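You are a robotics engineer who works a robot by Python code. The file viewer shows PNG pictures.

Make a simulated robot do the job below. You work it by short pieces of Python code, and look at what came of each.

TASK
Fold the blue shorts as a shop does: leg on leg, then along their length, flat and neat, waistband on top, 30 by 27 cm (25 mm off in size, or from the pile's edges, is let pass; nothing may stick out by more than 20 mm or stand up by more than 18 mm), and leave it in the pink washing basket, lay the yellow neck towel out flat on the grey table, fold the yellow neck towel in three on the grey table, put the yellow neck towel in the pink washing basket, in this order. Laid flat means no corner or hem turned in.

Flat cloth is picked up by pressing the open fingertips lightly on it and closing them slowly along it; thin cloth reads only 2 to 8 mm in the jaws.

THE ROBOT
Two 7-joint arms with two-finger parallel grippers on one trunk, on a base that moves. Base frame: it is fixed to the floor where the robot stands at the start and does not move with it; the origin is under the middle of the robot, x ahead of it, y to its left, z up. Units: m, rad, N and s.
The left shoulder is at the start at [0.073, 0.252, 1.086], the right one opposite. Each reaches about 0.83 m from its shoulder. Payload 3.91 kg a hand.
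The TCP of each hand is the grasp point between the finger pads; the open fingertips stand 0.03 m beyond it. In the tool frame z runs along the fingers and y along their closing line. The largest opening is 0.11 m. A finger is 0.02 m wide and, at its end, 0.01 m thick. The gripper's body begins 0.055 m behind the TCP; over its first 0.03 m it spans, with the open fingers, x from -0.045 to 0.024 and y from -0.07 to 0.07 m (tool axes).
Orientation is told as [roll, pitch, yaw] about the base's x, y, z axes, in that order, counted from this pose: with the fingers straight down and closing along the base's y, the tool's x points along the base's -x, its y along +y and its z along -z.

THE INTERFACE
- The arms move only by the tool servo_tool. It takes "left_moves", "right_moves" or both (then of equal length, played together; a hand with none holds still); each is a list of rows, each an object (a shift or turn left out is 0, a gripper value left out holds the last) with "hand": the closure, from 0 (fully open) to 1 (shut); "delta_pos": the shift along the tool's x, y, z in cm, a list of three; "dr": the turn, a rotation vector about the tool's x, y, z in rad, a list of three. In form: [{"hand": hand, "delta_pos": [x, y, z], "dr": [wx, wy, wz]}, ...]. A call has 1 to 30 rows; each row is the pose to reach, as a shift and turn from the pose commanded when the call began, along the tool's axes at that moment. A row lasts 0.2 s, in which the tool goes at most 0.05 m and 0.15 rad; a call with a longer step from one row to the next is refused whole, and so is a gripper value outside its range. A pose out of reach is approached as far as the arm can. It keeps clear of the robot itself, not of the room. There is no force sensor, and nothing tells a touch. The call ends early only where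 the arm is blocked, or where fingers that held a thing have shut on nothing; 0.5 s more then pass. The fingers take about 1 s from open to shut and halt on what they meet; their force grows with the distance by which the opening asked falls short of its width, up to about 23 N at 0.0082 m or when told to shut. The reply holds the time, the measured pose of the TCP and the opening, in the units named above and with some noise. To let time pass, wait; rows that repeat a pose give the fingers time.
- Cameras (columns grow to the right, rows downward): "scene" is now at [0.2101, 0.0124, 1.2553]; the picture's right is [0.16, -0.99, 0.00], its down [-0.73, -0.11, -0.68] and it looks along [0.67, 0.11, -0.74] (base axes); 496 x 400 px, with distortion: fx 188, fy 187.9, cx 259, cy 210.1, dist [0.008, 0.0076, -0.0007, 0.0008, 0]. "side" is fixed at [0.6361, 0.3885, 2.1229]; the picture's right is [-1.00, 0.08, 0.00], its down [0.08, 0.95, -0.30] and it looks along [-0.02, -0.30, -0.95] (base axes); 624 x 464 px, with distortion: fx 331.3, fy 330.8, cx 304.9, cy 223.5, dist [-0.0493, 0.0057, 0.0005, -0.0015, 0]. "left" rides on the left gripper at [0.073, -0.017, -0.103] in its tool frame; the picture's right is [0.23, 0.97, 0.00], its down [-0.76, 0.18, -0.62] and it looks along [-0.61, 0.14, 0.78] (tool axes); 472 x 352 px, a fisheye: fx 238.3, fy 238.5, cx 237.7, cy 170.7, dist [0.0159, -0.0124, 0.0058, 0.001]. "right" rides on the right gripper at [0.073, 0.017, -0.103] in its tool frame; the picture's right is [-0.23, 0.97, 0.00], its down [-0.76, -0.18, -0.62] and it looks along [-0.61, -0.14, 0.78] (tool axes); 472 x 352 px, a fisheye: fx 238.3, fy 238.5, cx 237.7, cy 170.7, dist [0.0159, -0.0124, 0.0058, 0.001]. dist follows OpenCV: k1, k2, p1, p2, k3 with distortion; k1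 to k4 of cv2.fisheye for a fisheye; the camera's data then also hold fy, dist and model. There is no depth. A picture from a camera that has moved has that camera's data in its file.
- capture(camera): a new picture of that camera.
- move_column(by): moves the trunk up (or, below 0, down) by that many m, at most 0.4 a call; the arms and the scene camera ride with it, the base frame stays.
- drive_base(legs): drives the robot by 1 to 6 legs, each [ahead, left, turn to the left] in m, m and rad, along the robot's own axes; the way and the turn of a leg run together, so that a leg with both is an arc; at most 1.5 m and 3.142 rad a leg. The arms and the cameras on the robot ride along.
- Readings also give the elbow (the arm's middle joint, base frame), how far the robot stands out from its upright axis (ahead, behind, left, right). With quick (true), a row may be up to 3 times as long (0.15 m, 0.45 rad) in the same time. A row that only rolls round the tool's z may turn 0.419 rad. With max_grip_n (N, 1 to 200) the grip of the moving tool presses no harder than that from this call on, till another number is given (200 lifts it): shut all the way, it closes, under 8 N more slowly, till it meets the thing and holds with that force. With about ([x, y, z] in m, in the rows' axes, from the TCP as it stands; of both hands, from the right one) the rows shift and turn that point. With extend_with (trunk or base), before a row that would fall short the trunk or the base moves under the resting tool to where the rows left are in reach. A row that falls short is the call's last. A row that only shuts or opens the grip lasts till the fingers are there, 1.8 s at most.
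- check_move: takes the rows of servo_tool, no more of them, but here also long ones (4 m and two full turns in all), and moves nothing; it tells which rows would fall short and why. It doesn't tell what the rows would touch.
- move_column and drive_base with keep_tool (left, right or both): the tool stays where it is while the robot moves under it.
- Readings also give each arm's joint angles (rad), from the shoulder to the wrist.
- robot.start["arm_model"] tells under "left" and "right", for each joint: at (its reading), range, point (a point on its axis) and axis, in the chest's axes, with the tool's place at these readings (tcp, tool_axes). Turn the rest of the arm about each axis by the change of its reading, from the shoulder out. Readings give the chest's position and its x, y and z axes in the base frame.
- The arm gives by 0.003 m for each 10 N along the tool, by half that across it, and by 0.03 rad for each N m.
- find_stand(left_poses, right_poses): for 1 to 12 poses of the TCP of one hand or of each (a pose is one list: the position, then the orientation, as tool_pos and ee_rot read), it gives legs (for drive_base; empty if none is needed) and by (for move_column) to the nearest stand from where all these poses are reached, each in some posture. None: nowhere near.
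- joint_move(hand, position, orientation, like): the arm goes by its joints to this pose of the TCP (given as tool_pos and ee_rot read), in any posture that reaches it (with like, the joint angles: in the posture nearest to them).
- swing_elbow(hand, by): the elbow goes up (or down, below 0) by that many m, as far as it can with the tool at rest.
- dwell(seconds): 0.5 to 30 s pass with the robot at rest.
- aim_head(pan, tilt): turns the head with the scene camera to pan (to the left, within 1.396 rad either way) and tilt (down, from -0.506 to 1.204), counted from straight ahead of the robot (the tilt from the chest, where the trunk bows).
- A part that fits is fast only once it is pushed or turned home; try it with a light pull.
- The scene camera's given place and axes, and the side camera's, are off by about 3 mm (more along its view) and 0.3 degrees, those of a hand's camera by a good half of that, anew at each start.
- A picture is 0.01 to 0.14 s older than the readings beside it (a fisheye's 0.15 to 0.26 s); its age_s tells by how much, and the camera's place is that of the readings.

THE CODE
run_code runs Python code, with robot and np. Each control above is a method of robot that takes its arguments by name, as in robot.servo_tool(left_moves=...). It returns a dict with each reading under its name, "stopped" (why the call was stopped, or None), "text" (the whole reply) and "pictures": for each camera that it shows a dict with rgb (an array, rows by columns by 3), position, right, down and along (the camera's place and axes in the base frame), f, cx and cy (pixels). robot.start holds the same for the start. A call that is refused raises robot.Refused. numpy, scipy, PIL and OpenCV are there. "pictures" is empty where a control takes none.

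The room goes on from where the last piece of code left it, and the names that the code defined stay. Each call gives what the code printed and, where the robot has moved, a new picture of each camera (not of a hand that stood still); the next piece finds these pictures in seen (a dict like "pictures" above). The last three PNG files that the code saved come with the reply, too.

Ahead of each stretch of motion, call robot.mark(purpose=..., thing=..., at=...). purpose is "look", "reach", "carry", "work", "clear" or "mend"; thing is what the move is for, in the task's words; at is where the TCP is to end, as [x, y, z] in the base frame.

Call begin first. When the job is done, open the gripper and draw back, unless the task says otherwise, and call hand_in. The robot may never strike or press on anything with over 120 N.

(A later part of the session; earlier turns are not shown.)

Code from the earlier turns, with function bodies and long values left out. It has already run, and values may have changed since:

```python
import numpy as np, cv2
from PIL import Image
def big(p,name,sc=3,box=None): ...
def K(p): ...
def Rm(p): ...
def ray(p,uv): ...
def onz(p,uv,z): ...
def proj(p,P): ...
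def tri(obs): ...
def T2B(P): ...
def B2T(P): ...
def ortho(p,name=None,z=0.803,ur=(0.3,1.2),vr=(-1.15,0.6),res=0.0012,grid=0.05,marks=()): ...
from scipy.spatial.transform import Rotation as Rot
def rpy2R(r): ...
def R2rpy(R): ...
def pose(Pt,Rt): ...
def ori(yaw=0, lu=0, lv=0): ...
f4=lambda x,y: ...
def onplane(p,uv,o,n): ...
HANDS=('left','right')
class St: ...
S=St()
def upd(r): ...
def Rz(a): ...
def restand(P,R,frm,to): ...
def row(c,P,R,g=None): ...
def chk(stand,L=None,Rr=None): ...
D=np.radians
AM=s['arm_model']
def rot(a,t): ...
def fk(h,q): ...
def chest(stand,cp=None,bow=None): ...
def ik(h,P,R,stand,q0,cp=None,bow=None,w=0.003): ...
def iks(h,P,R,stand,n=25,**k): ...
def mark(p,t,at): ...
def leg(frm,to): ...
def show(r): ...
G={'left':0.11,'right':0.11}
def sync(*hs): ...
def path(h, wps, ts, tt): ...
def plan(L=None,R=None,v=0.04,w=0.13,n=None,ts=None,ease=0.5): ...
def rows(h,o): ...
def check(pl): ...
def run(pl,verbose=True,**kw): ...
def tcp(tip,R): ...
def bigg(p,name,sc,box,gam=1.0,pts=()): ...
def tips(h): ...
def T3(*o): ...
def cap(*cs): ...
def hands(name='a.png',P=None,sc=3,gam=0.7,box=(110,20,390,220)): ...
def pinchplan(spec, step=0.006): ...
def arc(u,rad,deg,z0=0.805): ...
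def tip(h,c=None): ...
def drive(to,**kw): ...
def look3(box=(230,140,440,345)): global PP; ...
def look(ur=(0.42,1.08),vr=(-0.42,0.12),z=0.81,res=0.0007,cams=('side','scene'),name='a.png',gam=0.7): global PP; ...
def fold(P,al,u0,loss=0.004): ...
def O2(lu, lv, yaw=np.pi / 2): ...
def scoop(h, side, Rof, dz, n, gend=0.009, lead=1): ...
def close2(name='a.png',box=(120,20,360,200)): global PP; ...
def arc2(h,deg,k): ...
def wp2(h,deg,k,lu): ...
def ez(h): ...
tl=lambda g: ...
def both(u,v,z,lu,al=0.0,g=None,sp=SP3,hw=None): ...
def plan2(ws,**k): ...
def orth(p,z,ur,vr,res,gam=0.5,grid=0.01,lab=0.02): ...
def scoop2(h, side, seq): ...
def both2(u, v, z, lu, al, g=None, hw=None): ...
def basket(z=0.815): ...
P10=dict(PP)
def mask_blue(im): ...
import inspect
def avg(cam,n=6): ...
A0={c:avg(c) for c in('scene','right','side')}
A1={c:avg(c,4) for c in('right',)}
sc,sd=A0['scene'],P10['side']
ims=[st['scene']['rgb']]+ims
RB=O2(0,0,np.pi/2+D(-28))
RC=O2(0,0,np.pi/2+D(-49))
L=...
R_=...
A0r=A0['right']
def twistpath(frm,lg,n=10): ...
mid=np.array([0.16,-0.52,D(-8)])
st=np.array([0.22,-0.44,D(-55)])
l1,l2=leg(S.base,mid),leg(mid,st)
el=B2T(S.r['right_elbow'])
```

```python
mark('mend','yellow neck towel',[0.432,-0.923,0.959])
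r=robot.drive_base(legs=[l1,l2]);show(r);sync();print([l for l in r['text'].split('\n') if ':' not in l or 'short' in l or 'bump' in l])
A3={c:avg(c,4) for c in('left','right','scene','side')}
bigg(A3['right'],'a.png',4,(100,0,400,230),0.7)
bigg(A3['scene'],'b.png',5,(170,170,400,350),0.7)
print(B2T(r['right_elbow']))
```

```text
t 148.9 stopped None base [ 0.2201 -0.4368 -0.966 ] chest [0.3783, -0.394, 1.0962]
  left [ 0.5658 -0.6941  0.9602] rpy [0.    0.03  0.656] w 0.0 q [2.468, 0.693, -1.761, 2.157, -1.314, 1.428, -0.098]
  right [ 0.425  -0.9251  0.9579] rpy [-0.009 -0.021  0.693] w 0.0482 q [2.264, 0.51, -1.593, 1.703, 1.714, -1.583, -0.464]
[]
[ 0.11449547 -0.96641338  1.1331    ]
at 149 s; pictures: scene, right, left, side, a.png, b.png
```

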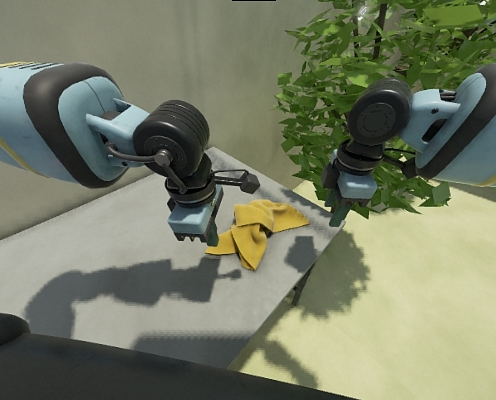

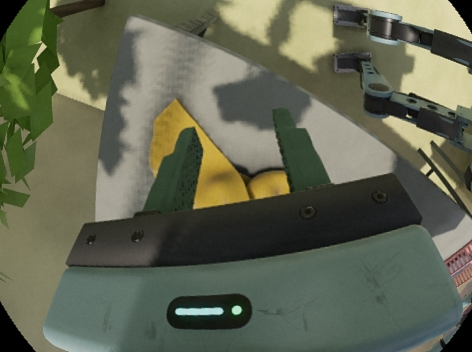

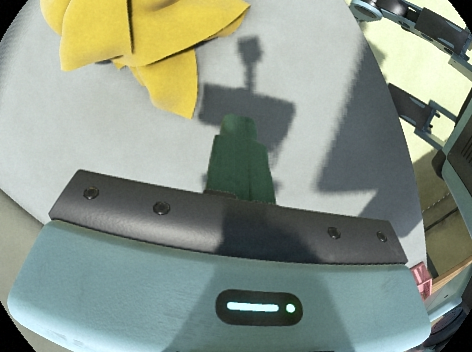

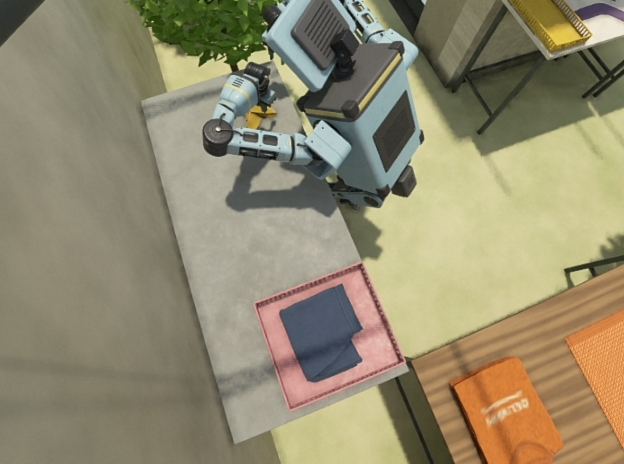

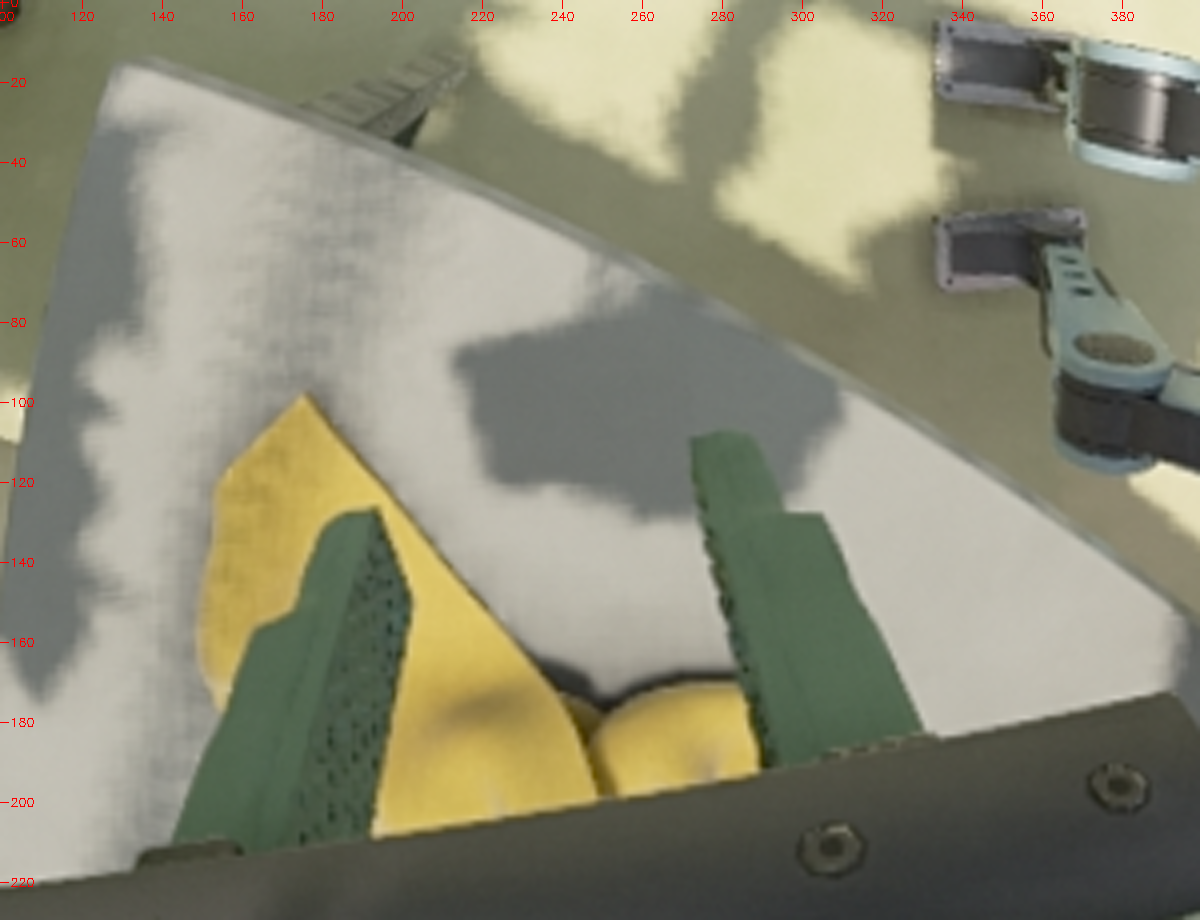

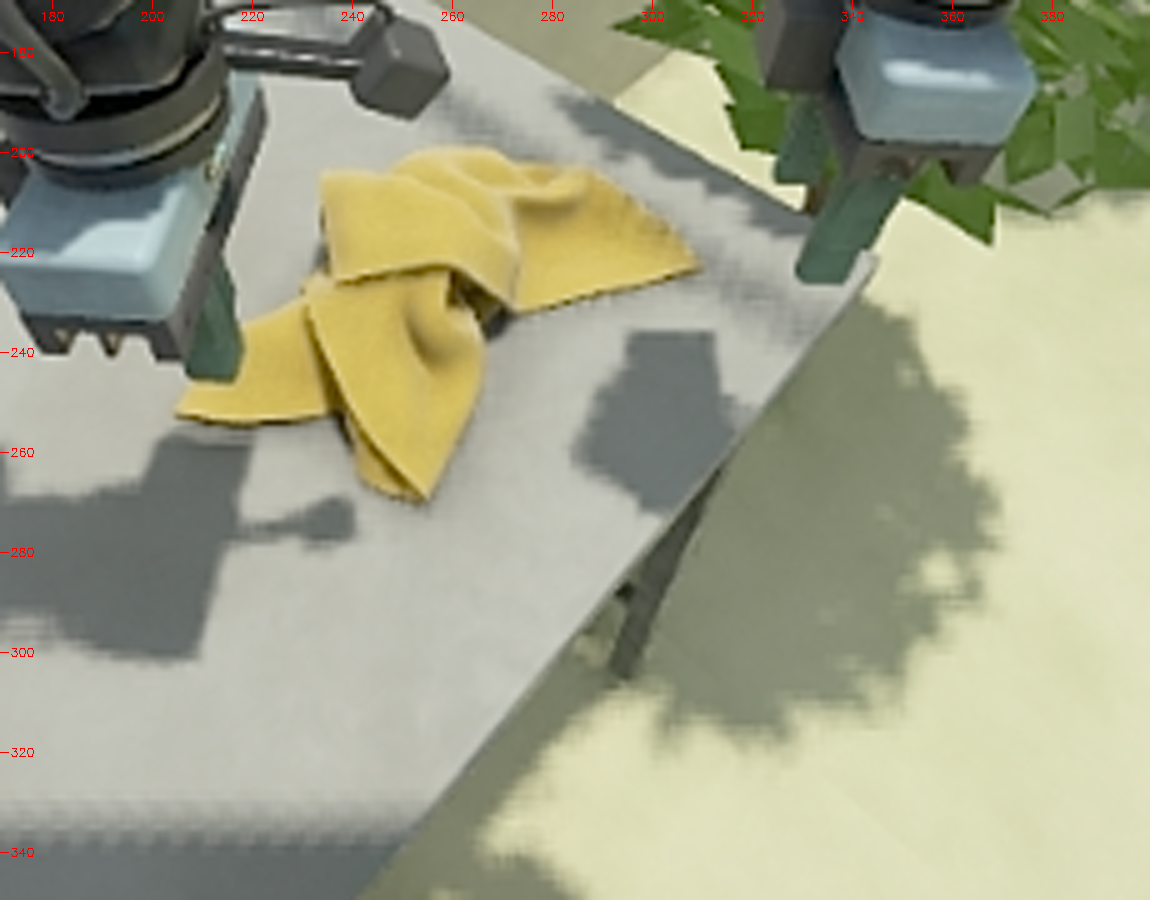

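```python
bigg(A3['left'],'a.png',5,(40,0,270,135),1.3)
bigg(A3['scene'],'b.png',10,(200,192,315,275),1.2)
Image.fromarray(orth(A3['right'],0.80,(0.46,0.58),(-1.01,-0.89),0.0002,gam=0.9)).save('c.png')
```

```text
at 149 s; pictures: a.png, b.png, c.png
```

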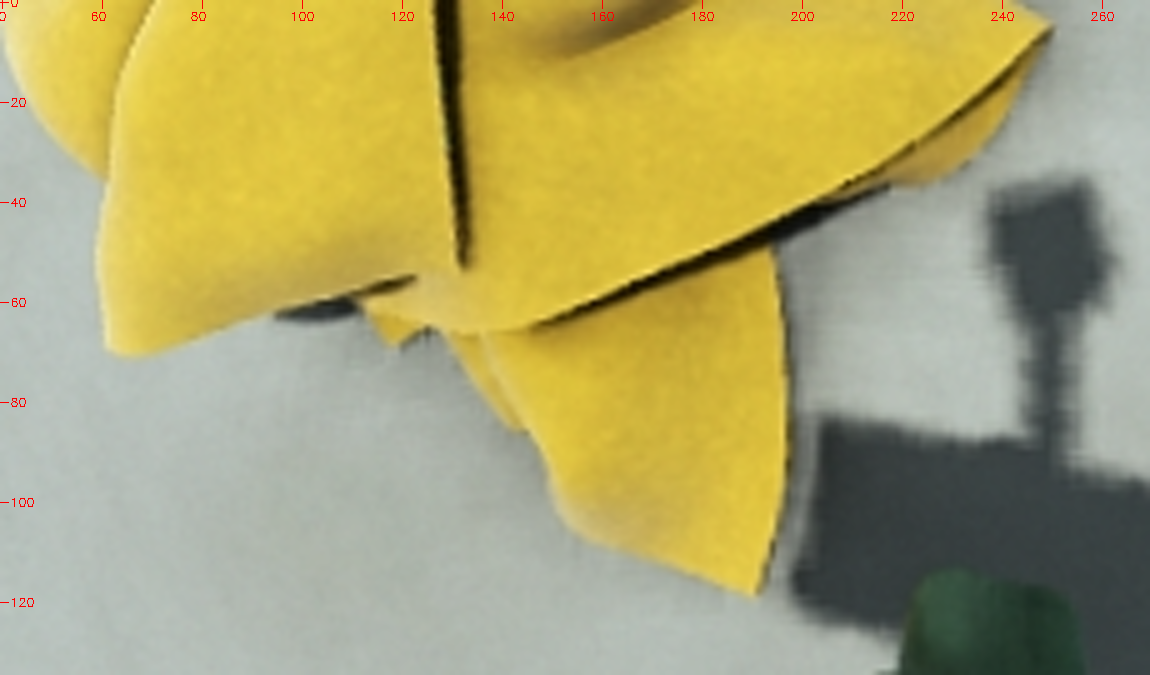

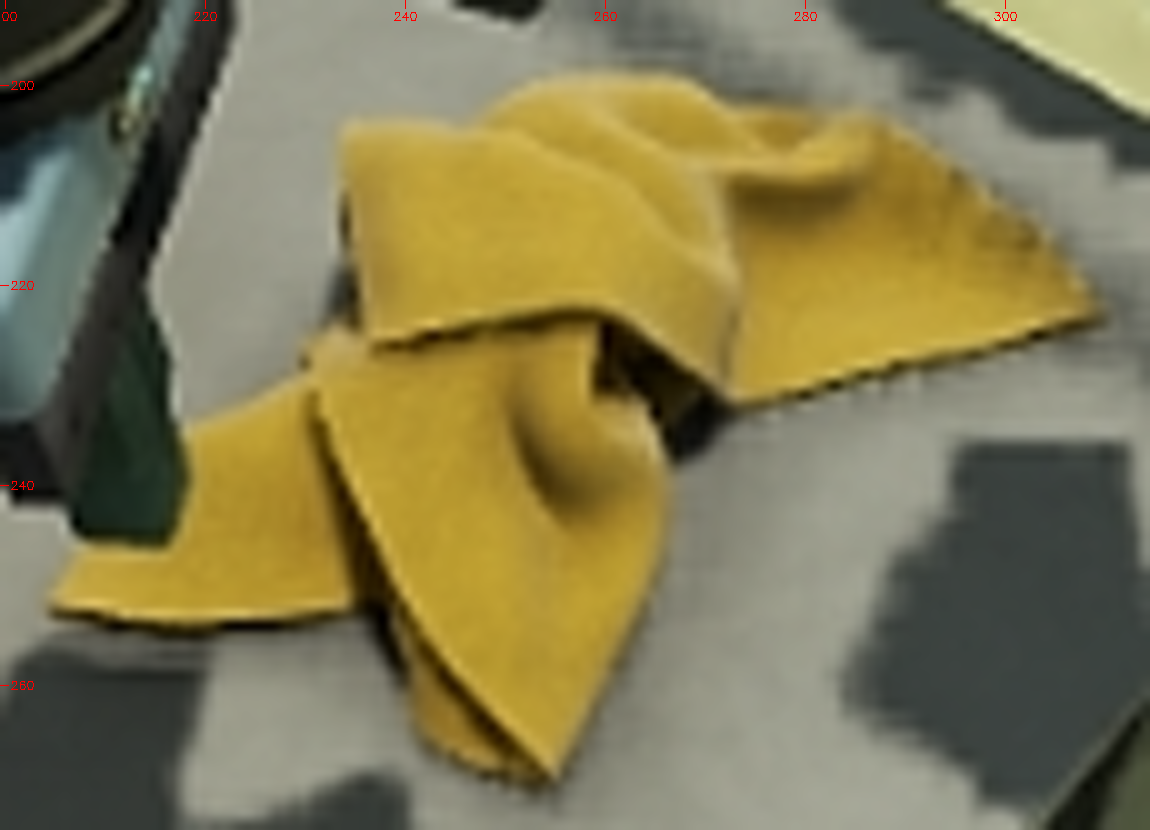

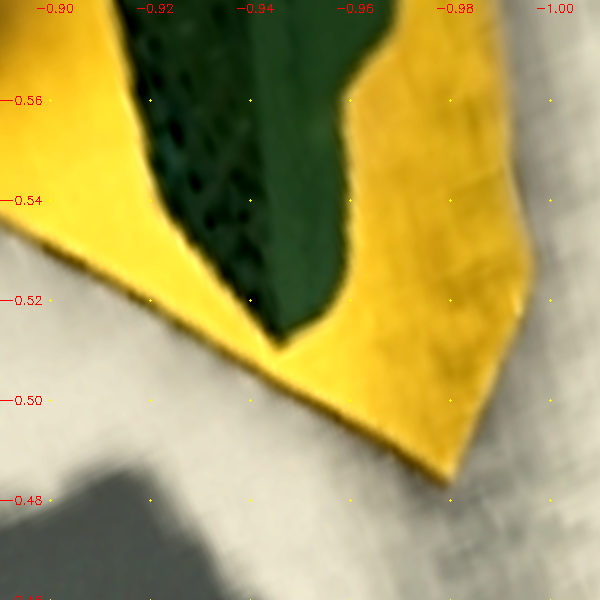

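```python
lc,s3,r3,r0,s0,r1=A3['left'],A3['scene'],A3['right'],A0['right'],A0['scene'],A1['right']
print('A',T3((lc,(132.3,53)),(s3,(236.3,226))),T3((lc,(132.3,53)),(r0,(278,42))),T3((lc,(132.3,53)),(r0,(278,42)),(s3,(236.3,226)),(s0,(335.3,245.8))))
print('C',T3((lc,(190.5,118.5)),(s3,(204.2,252.5))),T3((lc,(190.5,118.5)),(r0,(257.3,118))))
print('E',T3((lc,(249.5,5)),(s3,(255,269))),T3((lc,(249.5,5)),(r0,(366.3,63.3))))
print('D',T3((lc,(118.5,69)),(r0,(222.3,33.8))))
print('B',T3((r3,(175.3,97.8)),(s3,(309.7,223))),T3((r3,(175.3,97.8)),(s0,(429,321.5))))
print('peak',T3((lc,(62,69)),(s3,(233.8,204))),T3((lc,(62,69)),(r1,(181,6))))
def curve(p1,c1,p2,c2,zr=(0.79,0.90)):
    # for points of a curve in picture 1, the height at which they fall on the curve in picture 2
    c2=np.array(c2,float);t=np.linspace(0,len(c2)-1,400);d2=np.c_[np.interp(t,range(len(c2)),c2[:,0]),np.interp(t,range(len(c2)),c2[:,1])]
    for uv in c1:
        zs=np.arange(zr[0],zr[1],0.0005);X=np.array([onz(p1,[uv],z)[0] for z in zs]);q=proj(p2,X)
        d=np.min(np.linalg.norm(q[:,None]-d2[None],axis=2),1);i=np.argmin(d);print('  ',uv,B2T(X[i]).round(4),round(d[i],2))
print('A-F edge');curve(lc,[(131,45),(129.5,35),(128,20),(127,3)],r0,[(278,42),(290,33),(310,18),(331,0)])
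print('A-peak edge');curve(lc,[(120,55),(105,59),(90,64),(75,69)],r0,[(278,42),(260,32),(240,25),(220,17),(200,9),(190,0)])
print('top sheet edge');curve(lc,[(115,60),(125,64),(138,66),(150,63),(170,55),(190,46),(210,35),(230,21)],r0,[(228,22),(240,35),(256,47),(270,55),(285,61),(305,66),(325,70),(340,71.5),(355,68),(366,63)])
```

```text
A (array([ 0.6126, -0.7902,  0.8482]), [0.0012, 0.0012]) (array([ 0.6127, -0.7913,  0.8457]), [0.0, 0.0]) (array([ 0.6136, -0.7903,  0.8477]), [0.0018, 0.0015, 0.0007, 0.0025])
C (array([ 0.6429, -0.6919,  0.7937]), [0.0008, 0.0008]) (array([ 0.6412, -0.693 ,  0.7945]), [0.0007, 0.0007])
E (array([ 0.5032, -0.7505,  0.8077]), [0.0011, 0.0011]) (array([ 0.5025, -0.7504,  0.797 ]), [0.0012, 0.0012])
D (array([ 0.6607, -0.8006,  0.7968]), [0.0003, 0.0003])
B (array([ 0.4897, -0.9814,  0.7919]), [0.0021, 0.0021]) (array([ 0.4897, -0.9813,  0.7916]), [0.0019, 0.0019])
peak (array([ 0.7   , -0.8547,  0.8241]), [0.0015, 0.0015]) (array([ 0.6757, -0.8425,  0.8541]), [0.0006, 0.0006])
A-F edge
   (131, 45) [ 0.6059 -0.7966  0.8505] 0.04
   (129.5, 35) [ 0.5979 -0.8029  0.856 ] 0.15
   (128, 20) [ 0.5871 -0.8118  0.862 ] 0.17
   (127, 3) [ 0.5758 -0.8216  0.8665] 0.22
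A-peak edge
   (120, 55) [ 0.6268 -0.8015  0.8375] 0.03
   (105, 59) [ 0.6275 -0.8047  0.864 ] 0.24
   (90, 64) [ 0.6283 -0.8069  0.887 ] 0.03
   (75, 69) [ 0.6706 -0.8317  0.8455] 0.06
top sheet edge
   (115, 60) [ 0.6512 -0.8099  0.8045] 0.08
   (125, 64) [ 0.6404 -0.795   0.816 ] 0.1
   (138, 66) [ 0.6206 -0.779   0.84  ] 0.31
   (150, 63) [ 0.6198 -0.7746  0.814 ] 0.0
   (170, 55) [ 0.5922 -0.764   0.8315] 0.01
   (190, 46) [ 0.5723 -0.7569  0.829 ] 0.11
   (210, 35) [ 0.551  -0.7521  0.8275] 0.1
   (230, 21) [ 0.5282 -0.7504  0.8155] 0.08
at 149 s; pictures: none, as the robot has not moved
```

```python
def OC(a,lean=0,side=0):
    # tool +y points along table angle a (before leaning); lean>0 points the fingers toward +y; side>0 toward tool -x (away from the camera)
    return Rz(a-np.pi/2)@rot([1,0,0],lean)@rot([0,1,0],-side)@ori(0)
for h in HANDS: print(h,'y angle',np.degrees(np.arctan2(S.__dict__[h][1][1,1],S.__dict__[h][1][0,1])))
print(OC(D(50),-0.6).round(2),OC(D(90),0,0.3).round(2))
def track(h,W,st,q=None,cp=None,pr=True,n=4):
    q=np.array(S.r[h+'_joint angles']) if q is None else q;prev=None;worst=(0,9)
    for P,R in W:
        steps=[(np.array(P),R)] if prev is None else [(prev[0]+(np.array(P)-prev[0])*s,prev[1]@Rot.from_rotvec(Rot.from_matrix(prev[1].T@R).as_rotvec()*s).as_matrix()) for s in np.linspace(0,1,n+1)[1:]]
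        for p,r in steps:
            q,e,m,pts=ik(h,p,r,st,q,cp=cp);worst=(max(worst[0],e),min(worst[1],m))
        prev=(np.array(P),R)
        if pr: print(h[0],np.round(P,2),q.round(2),'e',round(e,4),'m',round(m,2),'elb',pts[3].round(2),'wr',pts[5].round(2))
    return q,worst
st=S.base
RA=OC(D(50),-0.6);RB=OC(D(60),0.0)
W=lambda t,R:(tcp(t,R),R)
track('left',[S.left,W([0.63,-0.82,0.85],RA),W([0.70,-0.82,1.05],OC(D(25),-0.6)),W([0.76,-0.86,1.2],OC(D(10),-0.7)),W([0.76,-0.86,1.32],OC(D(10),-0.9)),W([0.76,-0.86,1.42],OC(D(10),-1.1))],st)
track('right',[S.right,W([0.51,-0.965,0.80],RB),W([0.52,-0.92,1.05],OC(D(30),0.3)),W([0.55,-0.86,1.2],OC(D(10),0.6)),W([0.55,-0.86,1.32],OC(D(10),0.9)),W([0.55,-0.86,1.42],OC(D(10),1.1))],st)
```

```text
left y angle 127.58603136058201
right y angle 129.69514680390543
[[-0.77  0.53 -0.36]
 [ 0.64  0.63 -0.43]
 [ 0.   -0.56 -0.83]] [[-0.96  0.    0.3 ]
 [ 0.    1.    0.  ]
 [-0.3   0.   -0.96]]
l [ 0.57 -0.69  0.96] [ 2.46  0.69 -1.76  2.15 -1.31  1.43 -0.1 ] e 0.0 m 0.37 elb [ 0.77 -0.46  1.18] wr [ 0.57 -0.69  1.15]
l [ 0.64 -0.81  0.87] [ 2.06  0.82 -1.67  1.79 -1.4   0.89 -1.99] e 0.0001 m 0.72 elb [ 0.79 -0.43  1.07] wr [ 0.71 -0.72  1.03]
l [ 0.72 -0.81  1.07] [ 2.3   0.67 -1.44  1.23 -0.97  1.59 -2.65] e 0.0 m 0.36 elb [ 0.77 -0.47  1.14] wr [ 0.81 -0.77  1.23]
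l [ 0.78 -0.86  1.22] [ 2.46  0.32 -1.18  0.43 -1.1   1.99 -2.98] e 0.0549 m 0.02 elb [ 0.7  -0.56  1.21] wr [ 0.86 -0.78  1.35]
l [ 0.78 -0.86  1.34] [ 2.65  0.27 -1.59  0.19 -0.51  1.99 -2.98] e 0.0931 m 0.02 elb [ 0.68 -0.55  1.25] wr [ 0.87 -0.73  1.41]
l [ 0.79 -0.86  1.43] [ 2.68  0.3  -1.41  0.19 -0.39  1.87 -2.74] e 0.1264 m 0.14 elb [ 0.68 -0.54  1.27] wr [ 0.88 -0.7   1.44]
r [ 0.42 -0.93  0.96] [ 2.26  0.5  -1.59  1.69  1.71 -1.58 -0.47] e 0.0 m 0.42 elb [ 0.11 -0.96  1.13] wr [ 0.42 -0.93  1.15]
r [ 0.51 -0.96  0.83] [ 2.06  0.22 -1.72  1.19  1.59 -1.41  0.53] e 0.0 m 0.59 elb [ 0.21 -0.94  1.07] wr [ 0.51 -0.96  1.02]
r [ 0.51 -0.92  1.08] [ 2.37  0.33 -1.45  1.31  1.9  -1.56  1.12] e 0.0 m 0.45 elb [ 0.17 -0.94  1.18] wr [ 0.46 -0.95  1.26]
r [ 0.53 -0.86  1.22] [ 2.58  0.31 -1.33  1.37  1.94 -1.41  1.63] e 0.0 m 0.39 elb [ 0.16 -0.92  1.24] wr [ 0.43 -0.88  1.38]
r [ 0.53 -0.86  1.34] [ 2.65  0.33 -1.2   1.25  1.96 -1.31  1.59] e 0.0 m 0.32 elb [ 0.14 -0.91  1.26] wr [ 0.38 -0.89  1.46]
r [ 0.52 -0.86  1.43] [ 2.74  0.26 -1.11  1.03  1.99 -1.28  1.51] e 0.0 m 0.23 elb [ 0.15 -0.89  1.29] wr [ 0.36 -0.89  1.52]
at 149 s; pictures: none, as the robot has not moved
```

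```python
RA=OC(D(230),0.6);RB=OC(D(69),0.0)
MA=np.array([0.6306,-0.816,0.8457]);MB=np.array([0.509,-0.9737,0.80])
preA=MA-0.05*RA[:,2];preB=MB+[0,0,0.04]
Rm_=OC(D(185),0.25)
L=[(tcp([0.615,-0.745,0.925],Rm_),Rm_,0.03),(tcp(preA,RA),RA,0.042)]
Rn=OC(D(96),0)
R_=[(tcp([0.475,-0.955,0.895],Rn),Rn,0.045),(tcp(preB,RB),RB,0.044)]
track('left',[S.left]+[w[:2] for w in L],S.base);track('right',[S.right]+[w[:2] for w in R_],S.base)
pl=plan(L=L,R=R_);t=check(pl);print(t,len(pl['left']))
if 'short' not in t:
    mark('reach','yellow neck towel',tcp(MA,RA))
    run(pl);print(B2T(S.r['right_elbow']))
    A4={c:avg(c,4) for c in('left','right','scene')}
    bigg(A4['left'],'a.png',4,(100,0,400,230),0.9)
    bigg(A4['right'],'b.png',4,(100,0,400,230),0.9)
```

```text
l [ 0.57 -0.69  0.96] [ 2.46  0.69 -1.76  2.15 -1.31  1.43 -0.1 ] e 0.0 m 0.37 elb [ 0.77 -0.46  1.18] wr [ 0.57 -0.69  1.15]
l [ 0.62 -0.74  0.95] [ 2.42  0.72 -1.82  1.83 -1.14  1.35  0.51] e 0.0 m 0.55 elb [ 0.78 -0.45  1.16] wr [ 0.67 -0.74  1.14]
l [ 0.66 -0.78  0.91] [ 2.29  0.9  -1.87  1.85 -1.22  0.85  1.07] e 0.0 m 0.66 elb [ 0.8  -0.4   1.12] wr [ 0.73 -0.7   1.07]
r [ 0.42 -0.93  0.96] [ 2.26  0.5  -1.59  1.69  1.71 -1.58 -0.47] e 0.0 m 0.42 elb [ 0.11 -0.96  1.13] wr [ 0.42 -0.93  1.15]
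r [ 0.48 -0.96  0.92] [ 2.22  0.35 -1.65  1.41  1.68 -1.55 -0.02] e 0.0 m 0.46 elb [ 0.17 -0.95  1.12] wr [ 0.47 -0.95  1.11]
r [ 0.51 -0.97  0.87] [ 2.13  0.23 -1.7   1.18  1.64 -1.47  0.35] e 0.0 m 0.54 elb [ 0.2  -0.94  1.09] wr [ 0.51 -0.97  1.06]
every row is in reach 16
t 152.7 rows 16 chest z 1.0952
  left [ 0.6594 -0.7815  0.9123] err mm [-0.2 -0.1  0.6] rot err [-0.003 -0.     0.002] w 0.0416 q [2.285, 0.906, -1.848, 1.864, -1.237, 0.855, 1.089]
  right [ 0.5087 -0.9737  0.8698] err mm [-0.3  0.  -0.2] rot err [ 0.001  0.004 -0.   ] w 0.0452 q [2.126, 0.234, -1.684, 1.194, 1.628, -1.478, 0.358]
[ 0.20319938 -0.94107493  1.0871    ]
at 153 s; pictures: scene, right, left, side, a.png, b.png
```

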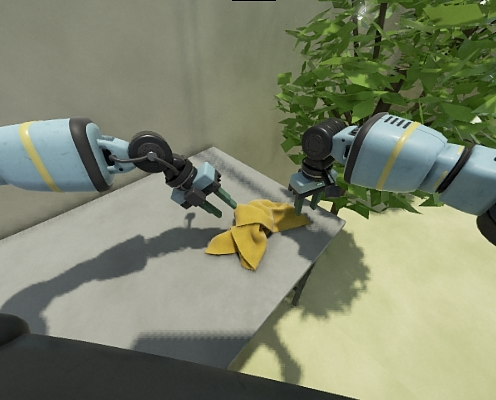

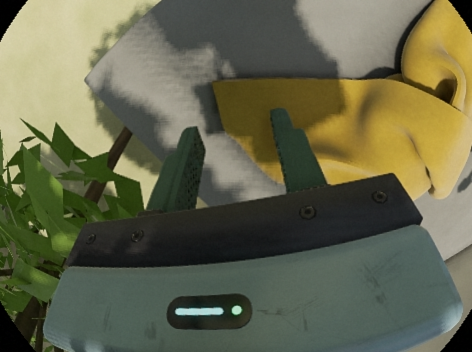

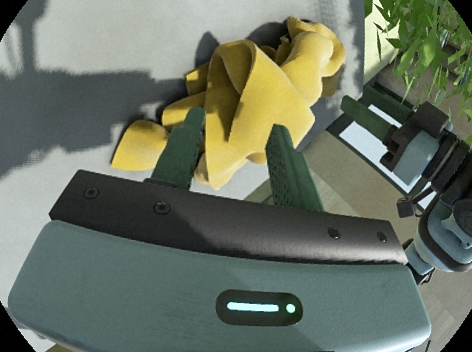

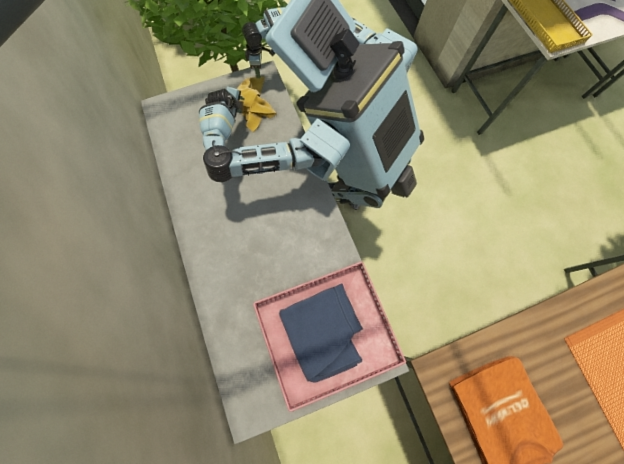

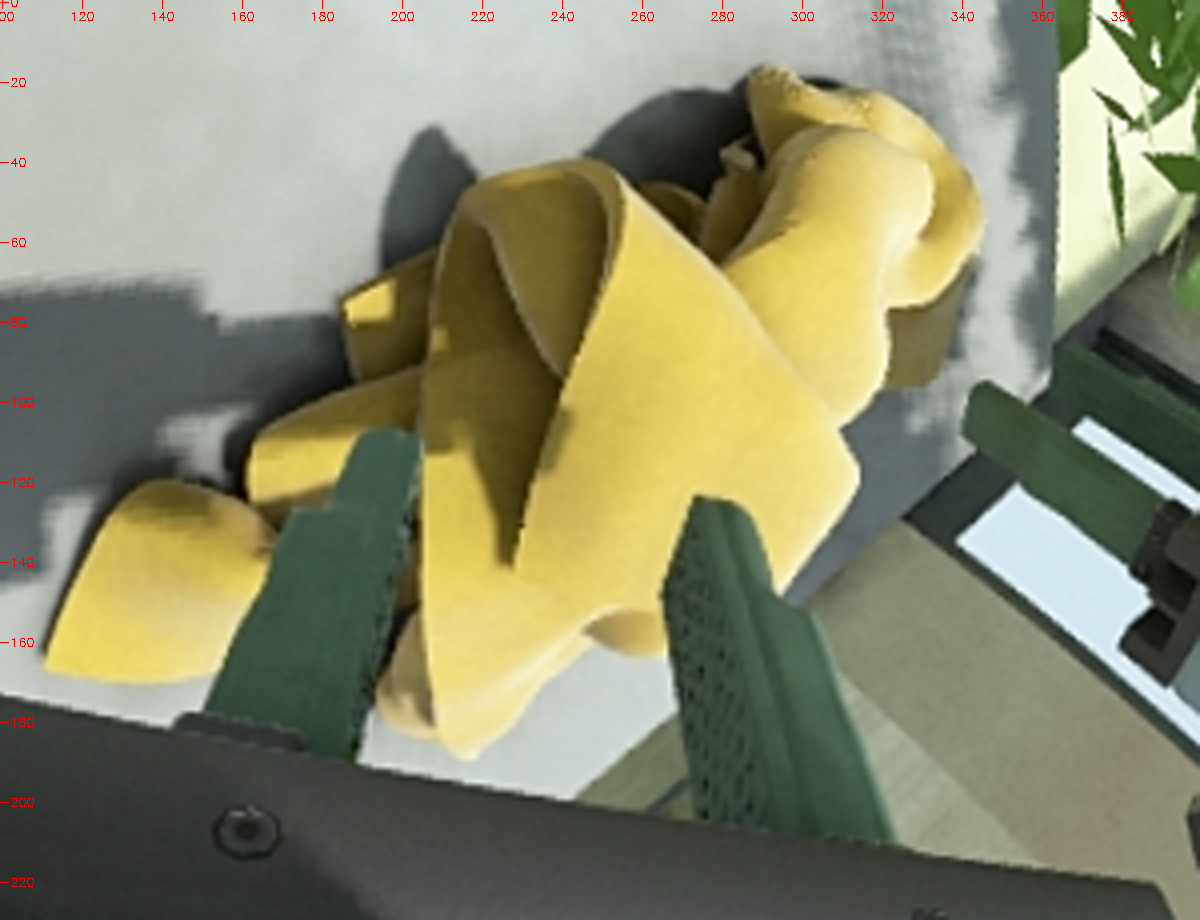

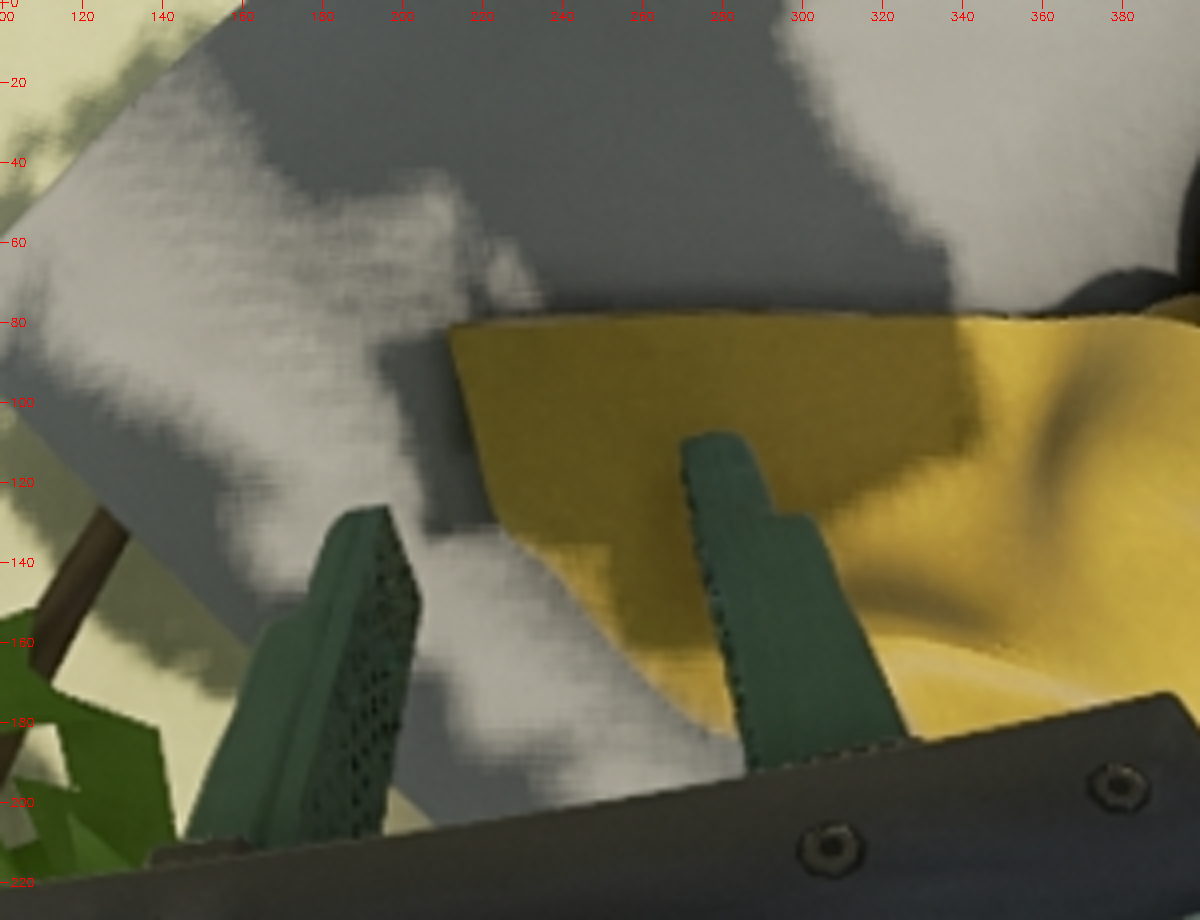

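```python
l4,r4=A4['left'],A4['right']
print('A',T3((l4,(228,141)),(lc,(132.3,53))))
print('C',T3((l4,(110.3,166)),(lc,(190.5,118.5))),'D',T3((l4,(185,74.5)),(lc,(118.5,69))))
print('A-peak edge');curve(l4,[(230,128),(234,112),(240,95),(247,78),(253,62)],lc,[(132.3,53),(120,55),(105,59),(90,64),(75,69),(65,70.5)],zr=(0.82,0.88))
print('A-peak edge r0');curve(l4,[(230,128),(234,112),(240,95),(247,78),(253,62)],r0,[(278,42),(260,32),(240,25),(220,17),(200,9),(190,0)],zr=(0.82,0.88))
print('sheet edge');curve(l4,[(212,58),(207,80),(205.5,100),(205.5,120),(206,140),(207,160)],lc,[(108,59),(115,60),(125,64),(138,66),(150,63),(170,55),(190,46),(210,35),(230,21)],zr=(0.80,0.86))
print('B',T3((r4,(211.8,80.5)),(r3,(175.3,97.8))),T3((r4,(225,130)),(r3,(154,121))))
for z in(0.796,0.80):print(z,B2T(onz(r4,[(211.8,80.5),(218,108),(224,128),(260,78.5),(300,78)],z)).round(4))
I=np.array([0.620,-0.8285,0.857])
def padpts(M,R,g): return [np.array(M)+R@np.array([x,y*g/2,0]) for y in(-1,1) for x in(-.01,.01)]
bigg(l4,'a.png',6,(170,20,330,180),0.9,pts=padpts(MA,RA,0.042))
bigg(r4,'b.png',6,(170,50,330,180),0.9,pts=padpts([0.509,-0.9737,0.797],RB,0.044))
```

```text
A (array([ 0.6095, -0.7905,  0.8532]), [0.0005, 0.0005])
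C (array([ 0.6374, -0.6939,  0.8047]), [0.0007, 0.0007]) D (array([ 0.6569, -0.7995,  0.8036]), [0.0001, 0.0001])
A-peak edge
   (230, 128) [ 0.62   -0.7984  0.853 ] 0.12
   (234, 112) [ 0.6327 -0.8076  0.8545] 0.18
   (240, 95) [ 0.6469 -0.8166  0.859 ] 0.2
   (247, 78) [ 0.659  -0.8254  0.863 ] 0.15
   (253, 62) [ 0.6677 -0.834   0.8635] 0.15
A-peak edge r0
   (230, 128) [ 0.621  -0.7983  0.854 ] 0.21
   (234, 112) [ 0.6337 -0.8073  0.8555] 0.19
   (240, 95) [ 0.6478 -0.8163  0.86  ] 0.1
   (247, 78) [ 0.6594 -0.8252  0.8635] 0.27
   (253, 62) [ 0.6688 -0.8333  0.865 ] 0.12
sheet edge
   (212, 58) [ 0.6563 -0.8264  0.808 ] 7.49
   (207, 80) [ 0.6471 -0.8104  0.8175] 0.07
   (205.5, 100) [ 0.6376 -0.7985  0.826 ] 0.17
   (205.5, 120) [ 0.6283 -0.7876  0.8355] 0.07
   (206, 140) [ 0.617  -0.7773  0.843 ] 0.11
   (207, 160) [ 0.5964 -0.7665  0.843 ] 0.18
B (array([ 0.4796, -0.9783,  0.8057]), [0.0018, 0.0018]) (array([ 0.5178, -0.9934,  0.8083]), [0.0019, 0.0019])
0.796 [[ 0.4804 -0.9792  0.796 ]
 [ 0.5018 -0.989   0.796 ]
 [ 0.5194 -0.9958  0.796 ]
 [ 0.4996 -0.9481  0.796 ]
 [ 0.5154 -0.9215  0.796 ]]
0.8 [[ 0.4797 -0.9781  0.8   ]
 [ 0.5006 -0.9878  0.8   ]
 [ 0.5178 -0.9944  0.8   ]
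 [ 0.4984 -0.9478  0.8   ]
 [ 0.5139 -0.9218  0.8   ]]
at 153 s; pictures: a.png, b.png
```

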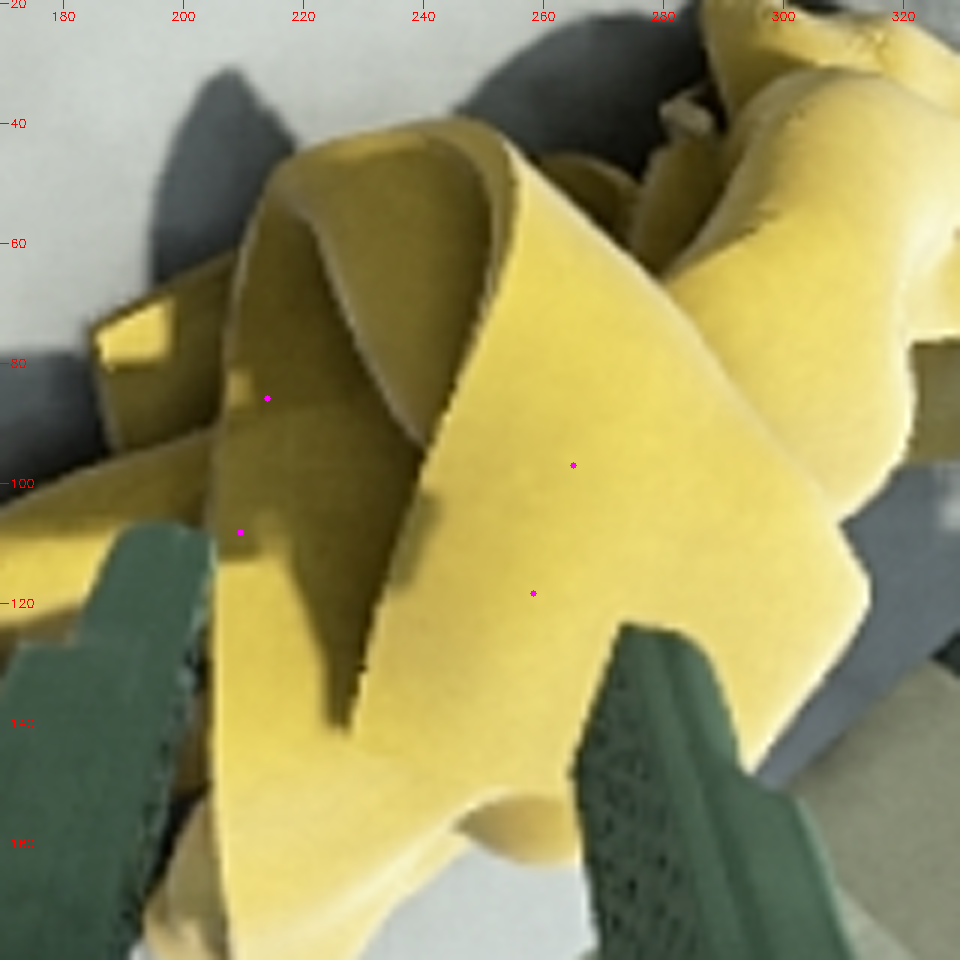

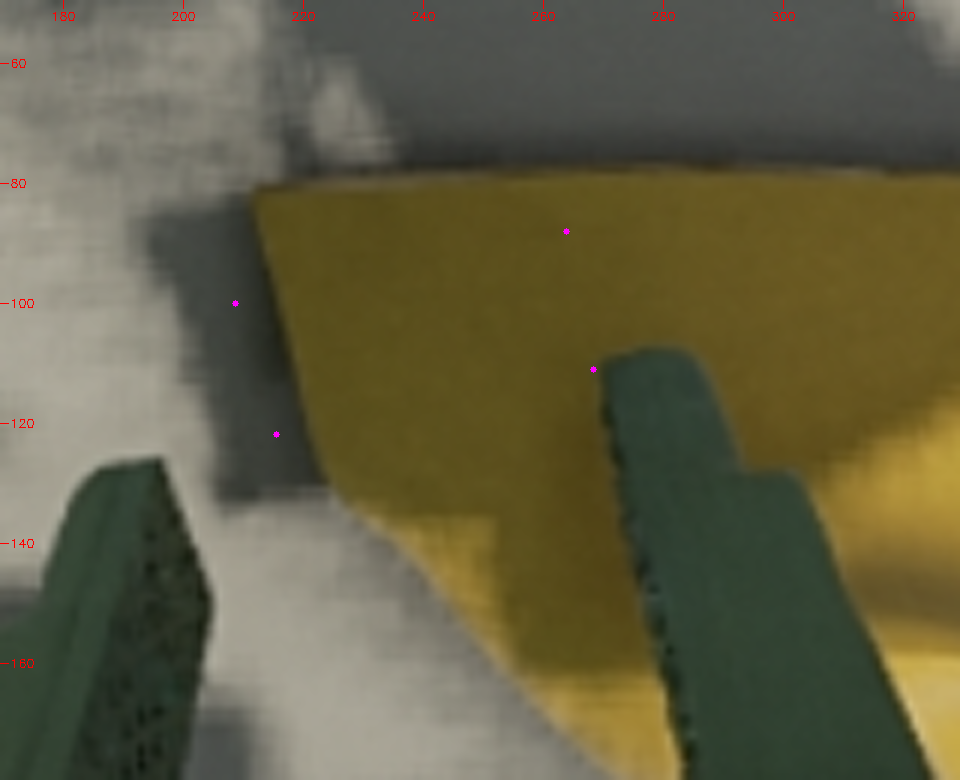

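```python
RA=OC(D(233),0.68);RB=OC(D(69),0.035)
nA=np.array([np.cos(D(53)),np.sin(D(53)),0])
outer=np.array([0.6335,-0.8082,0.8415])+0.004*nA
gA=0.036
MA=outer+RA[:,1]*gA/2
print('inner',(outer+RA[:,1]*gA).round(4))
MB=np.array([0.509,-0.9742,0.7955])
L=[(tcp(MA-0.02*RA[:,2]+0.004*nA,RA),RA,gA),(tcp(MA,RA),RA,gA)]
R_=[(tcp(MB+[0,0,0.012],RB),RB,0.044),(tcp(MB,RB),RB,0.044)]
pl=plan(L=L,R=R_,v=0.012,ts=[0.6,1]);t=check(pl);print(t,len(pl['left']))
if 'short' not in t:
    run(pl)
    A5={c:avg(c,3) for c in('left','right')}
    bigg(A5['left'],'a.png',5,(140,10,340,190),0.9)
    bigg(A5['right'],'b.png',5,(140,50,340,200),0.7)
```

```text
inner [ 0.6191 -0.8274  0.8641]
every row is in reach 5
t 154.2 rows 5 chest z 1.0963
  left [ 0.6389 -0.8009  0.8763] err mm [0.  0.3 0.2] rot err [-0.001  0.003  0.001] w 0.0356 q [2.208, 0.857, -1.892, 1.866, -1.319, 0.667, 1.171]
  right [ 0.5081 -0.9752  0.8269] err mm [-0.5  0.   1.4] rot err [-0.001  0.003  0.002] w 0.0451 q [2.054, 0.23, -1.709, 1.154, 1.618, -1.405, 0.321]
at 154 s; pictures: scene, right, left, side, a.png, b.png
```

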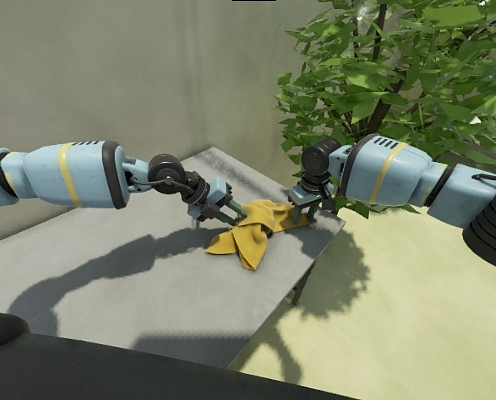

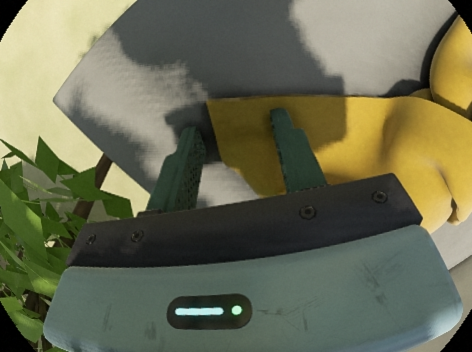

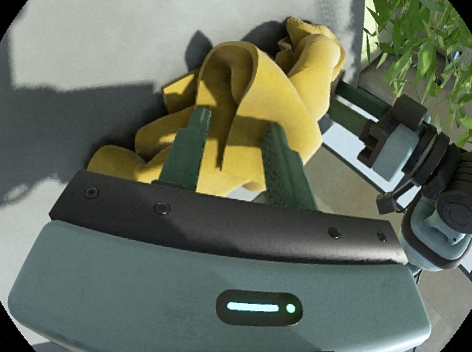

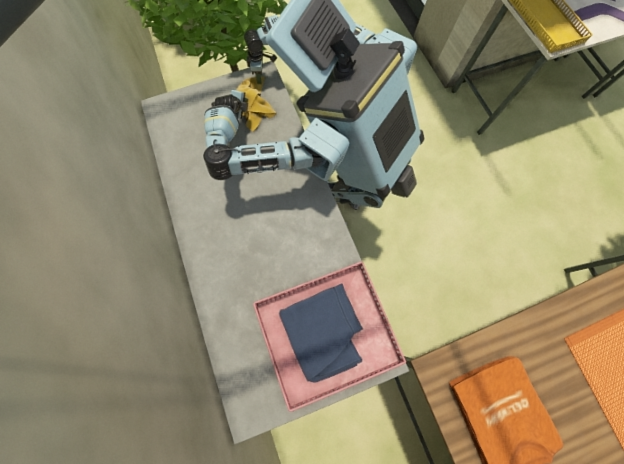

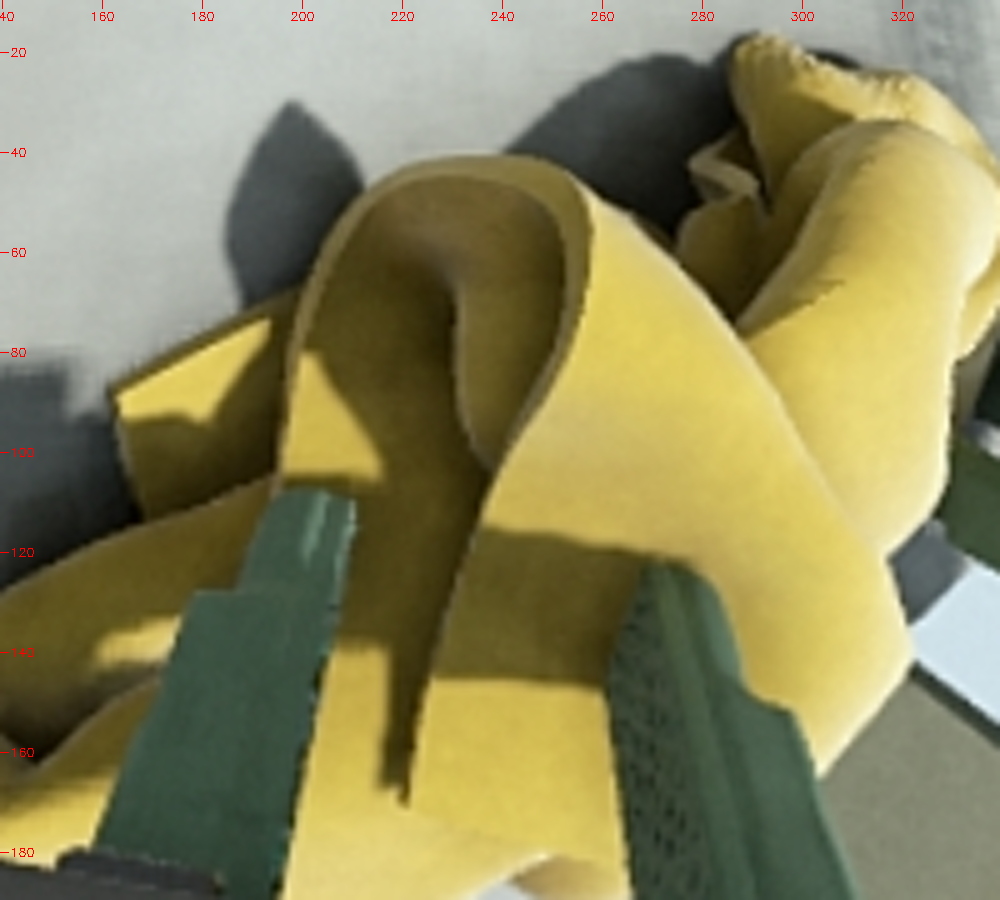

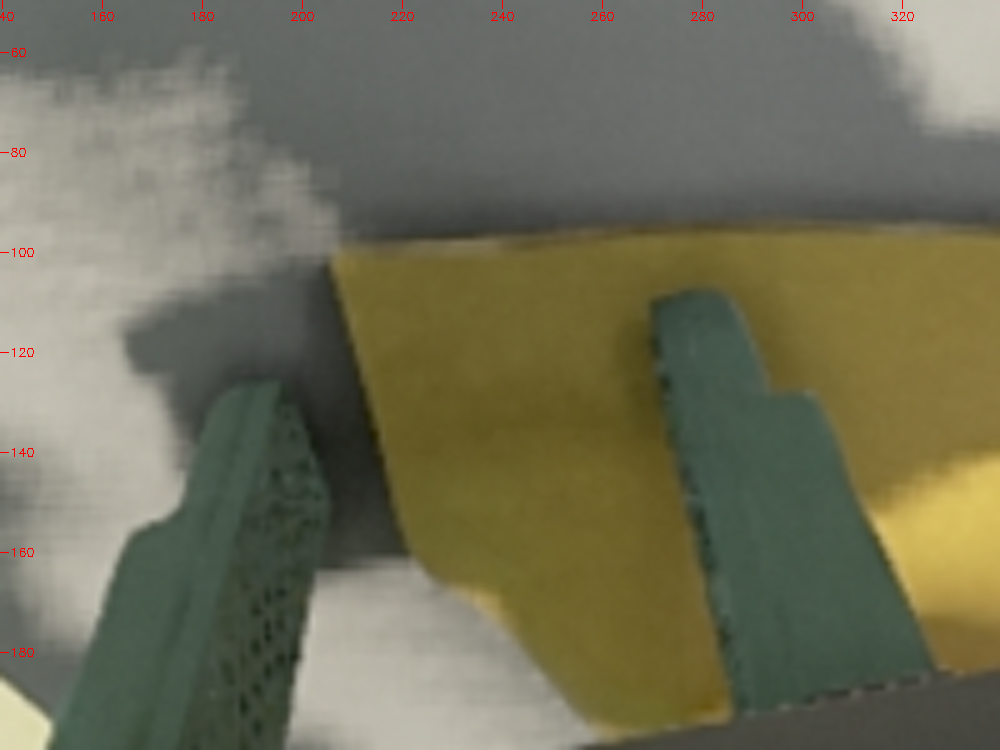

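```python
pl={'left':scoop('left',1,lambda g:RA,0.0,6,gend=0.004,lead=0),'right':scoop('right',1,lambda g:OC(D(69),0.035),-0.001,6,gend=0.006,lead=0)}
t=check(pl);print(t,len(pl['left']))
if 'short' not in t:
    run(pl)
    A6={c:avg(c,3) for c in('left','right')}
    bigg(A6['left'],'a.png',5,(140,10,340,190),0.9)
    bigg(A6['right'],'b.png',5,(140,50,340,200),0.7)
```

```text
every row is in reach 9
t 156.5 rows 9 chest z 1.0963
  left [ 0.6316 -0.811   0.8864] err mm [0.2 0.  0.2] rot err [0.002 0.001 0.001] w 0.0024 q [2.224, 0.824, -1.881, 1.852, -1.321, 0.682, 1.204]
  right [ 0.5156 -0.9576  0.8276] err mm [ 0.2 -0.1  2.5] rot err [-0.005 -0.002 -0.   ] w 0.0048 q [2.054, 0.215, -1.705, 1.19, 1.606, -1.401, 0.375]
at 158 s; pictures: scene, right, left, side, a.png, b.png
```

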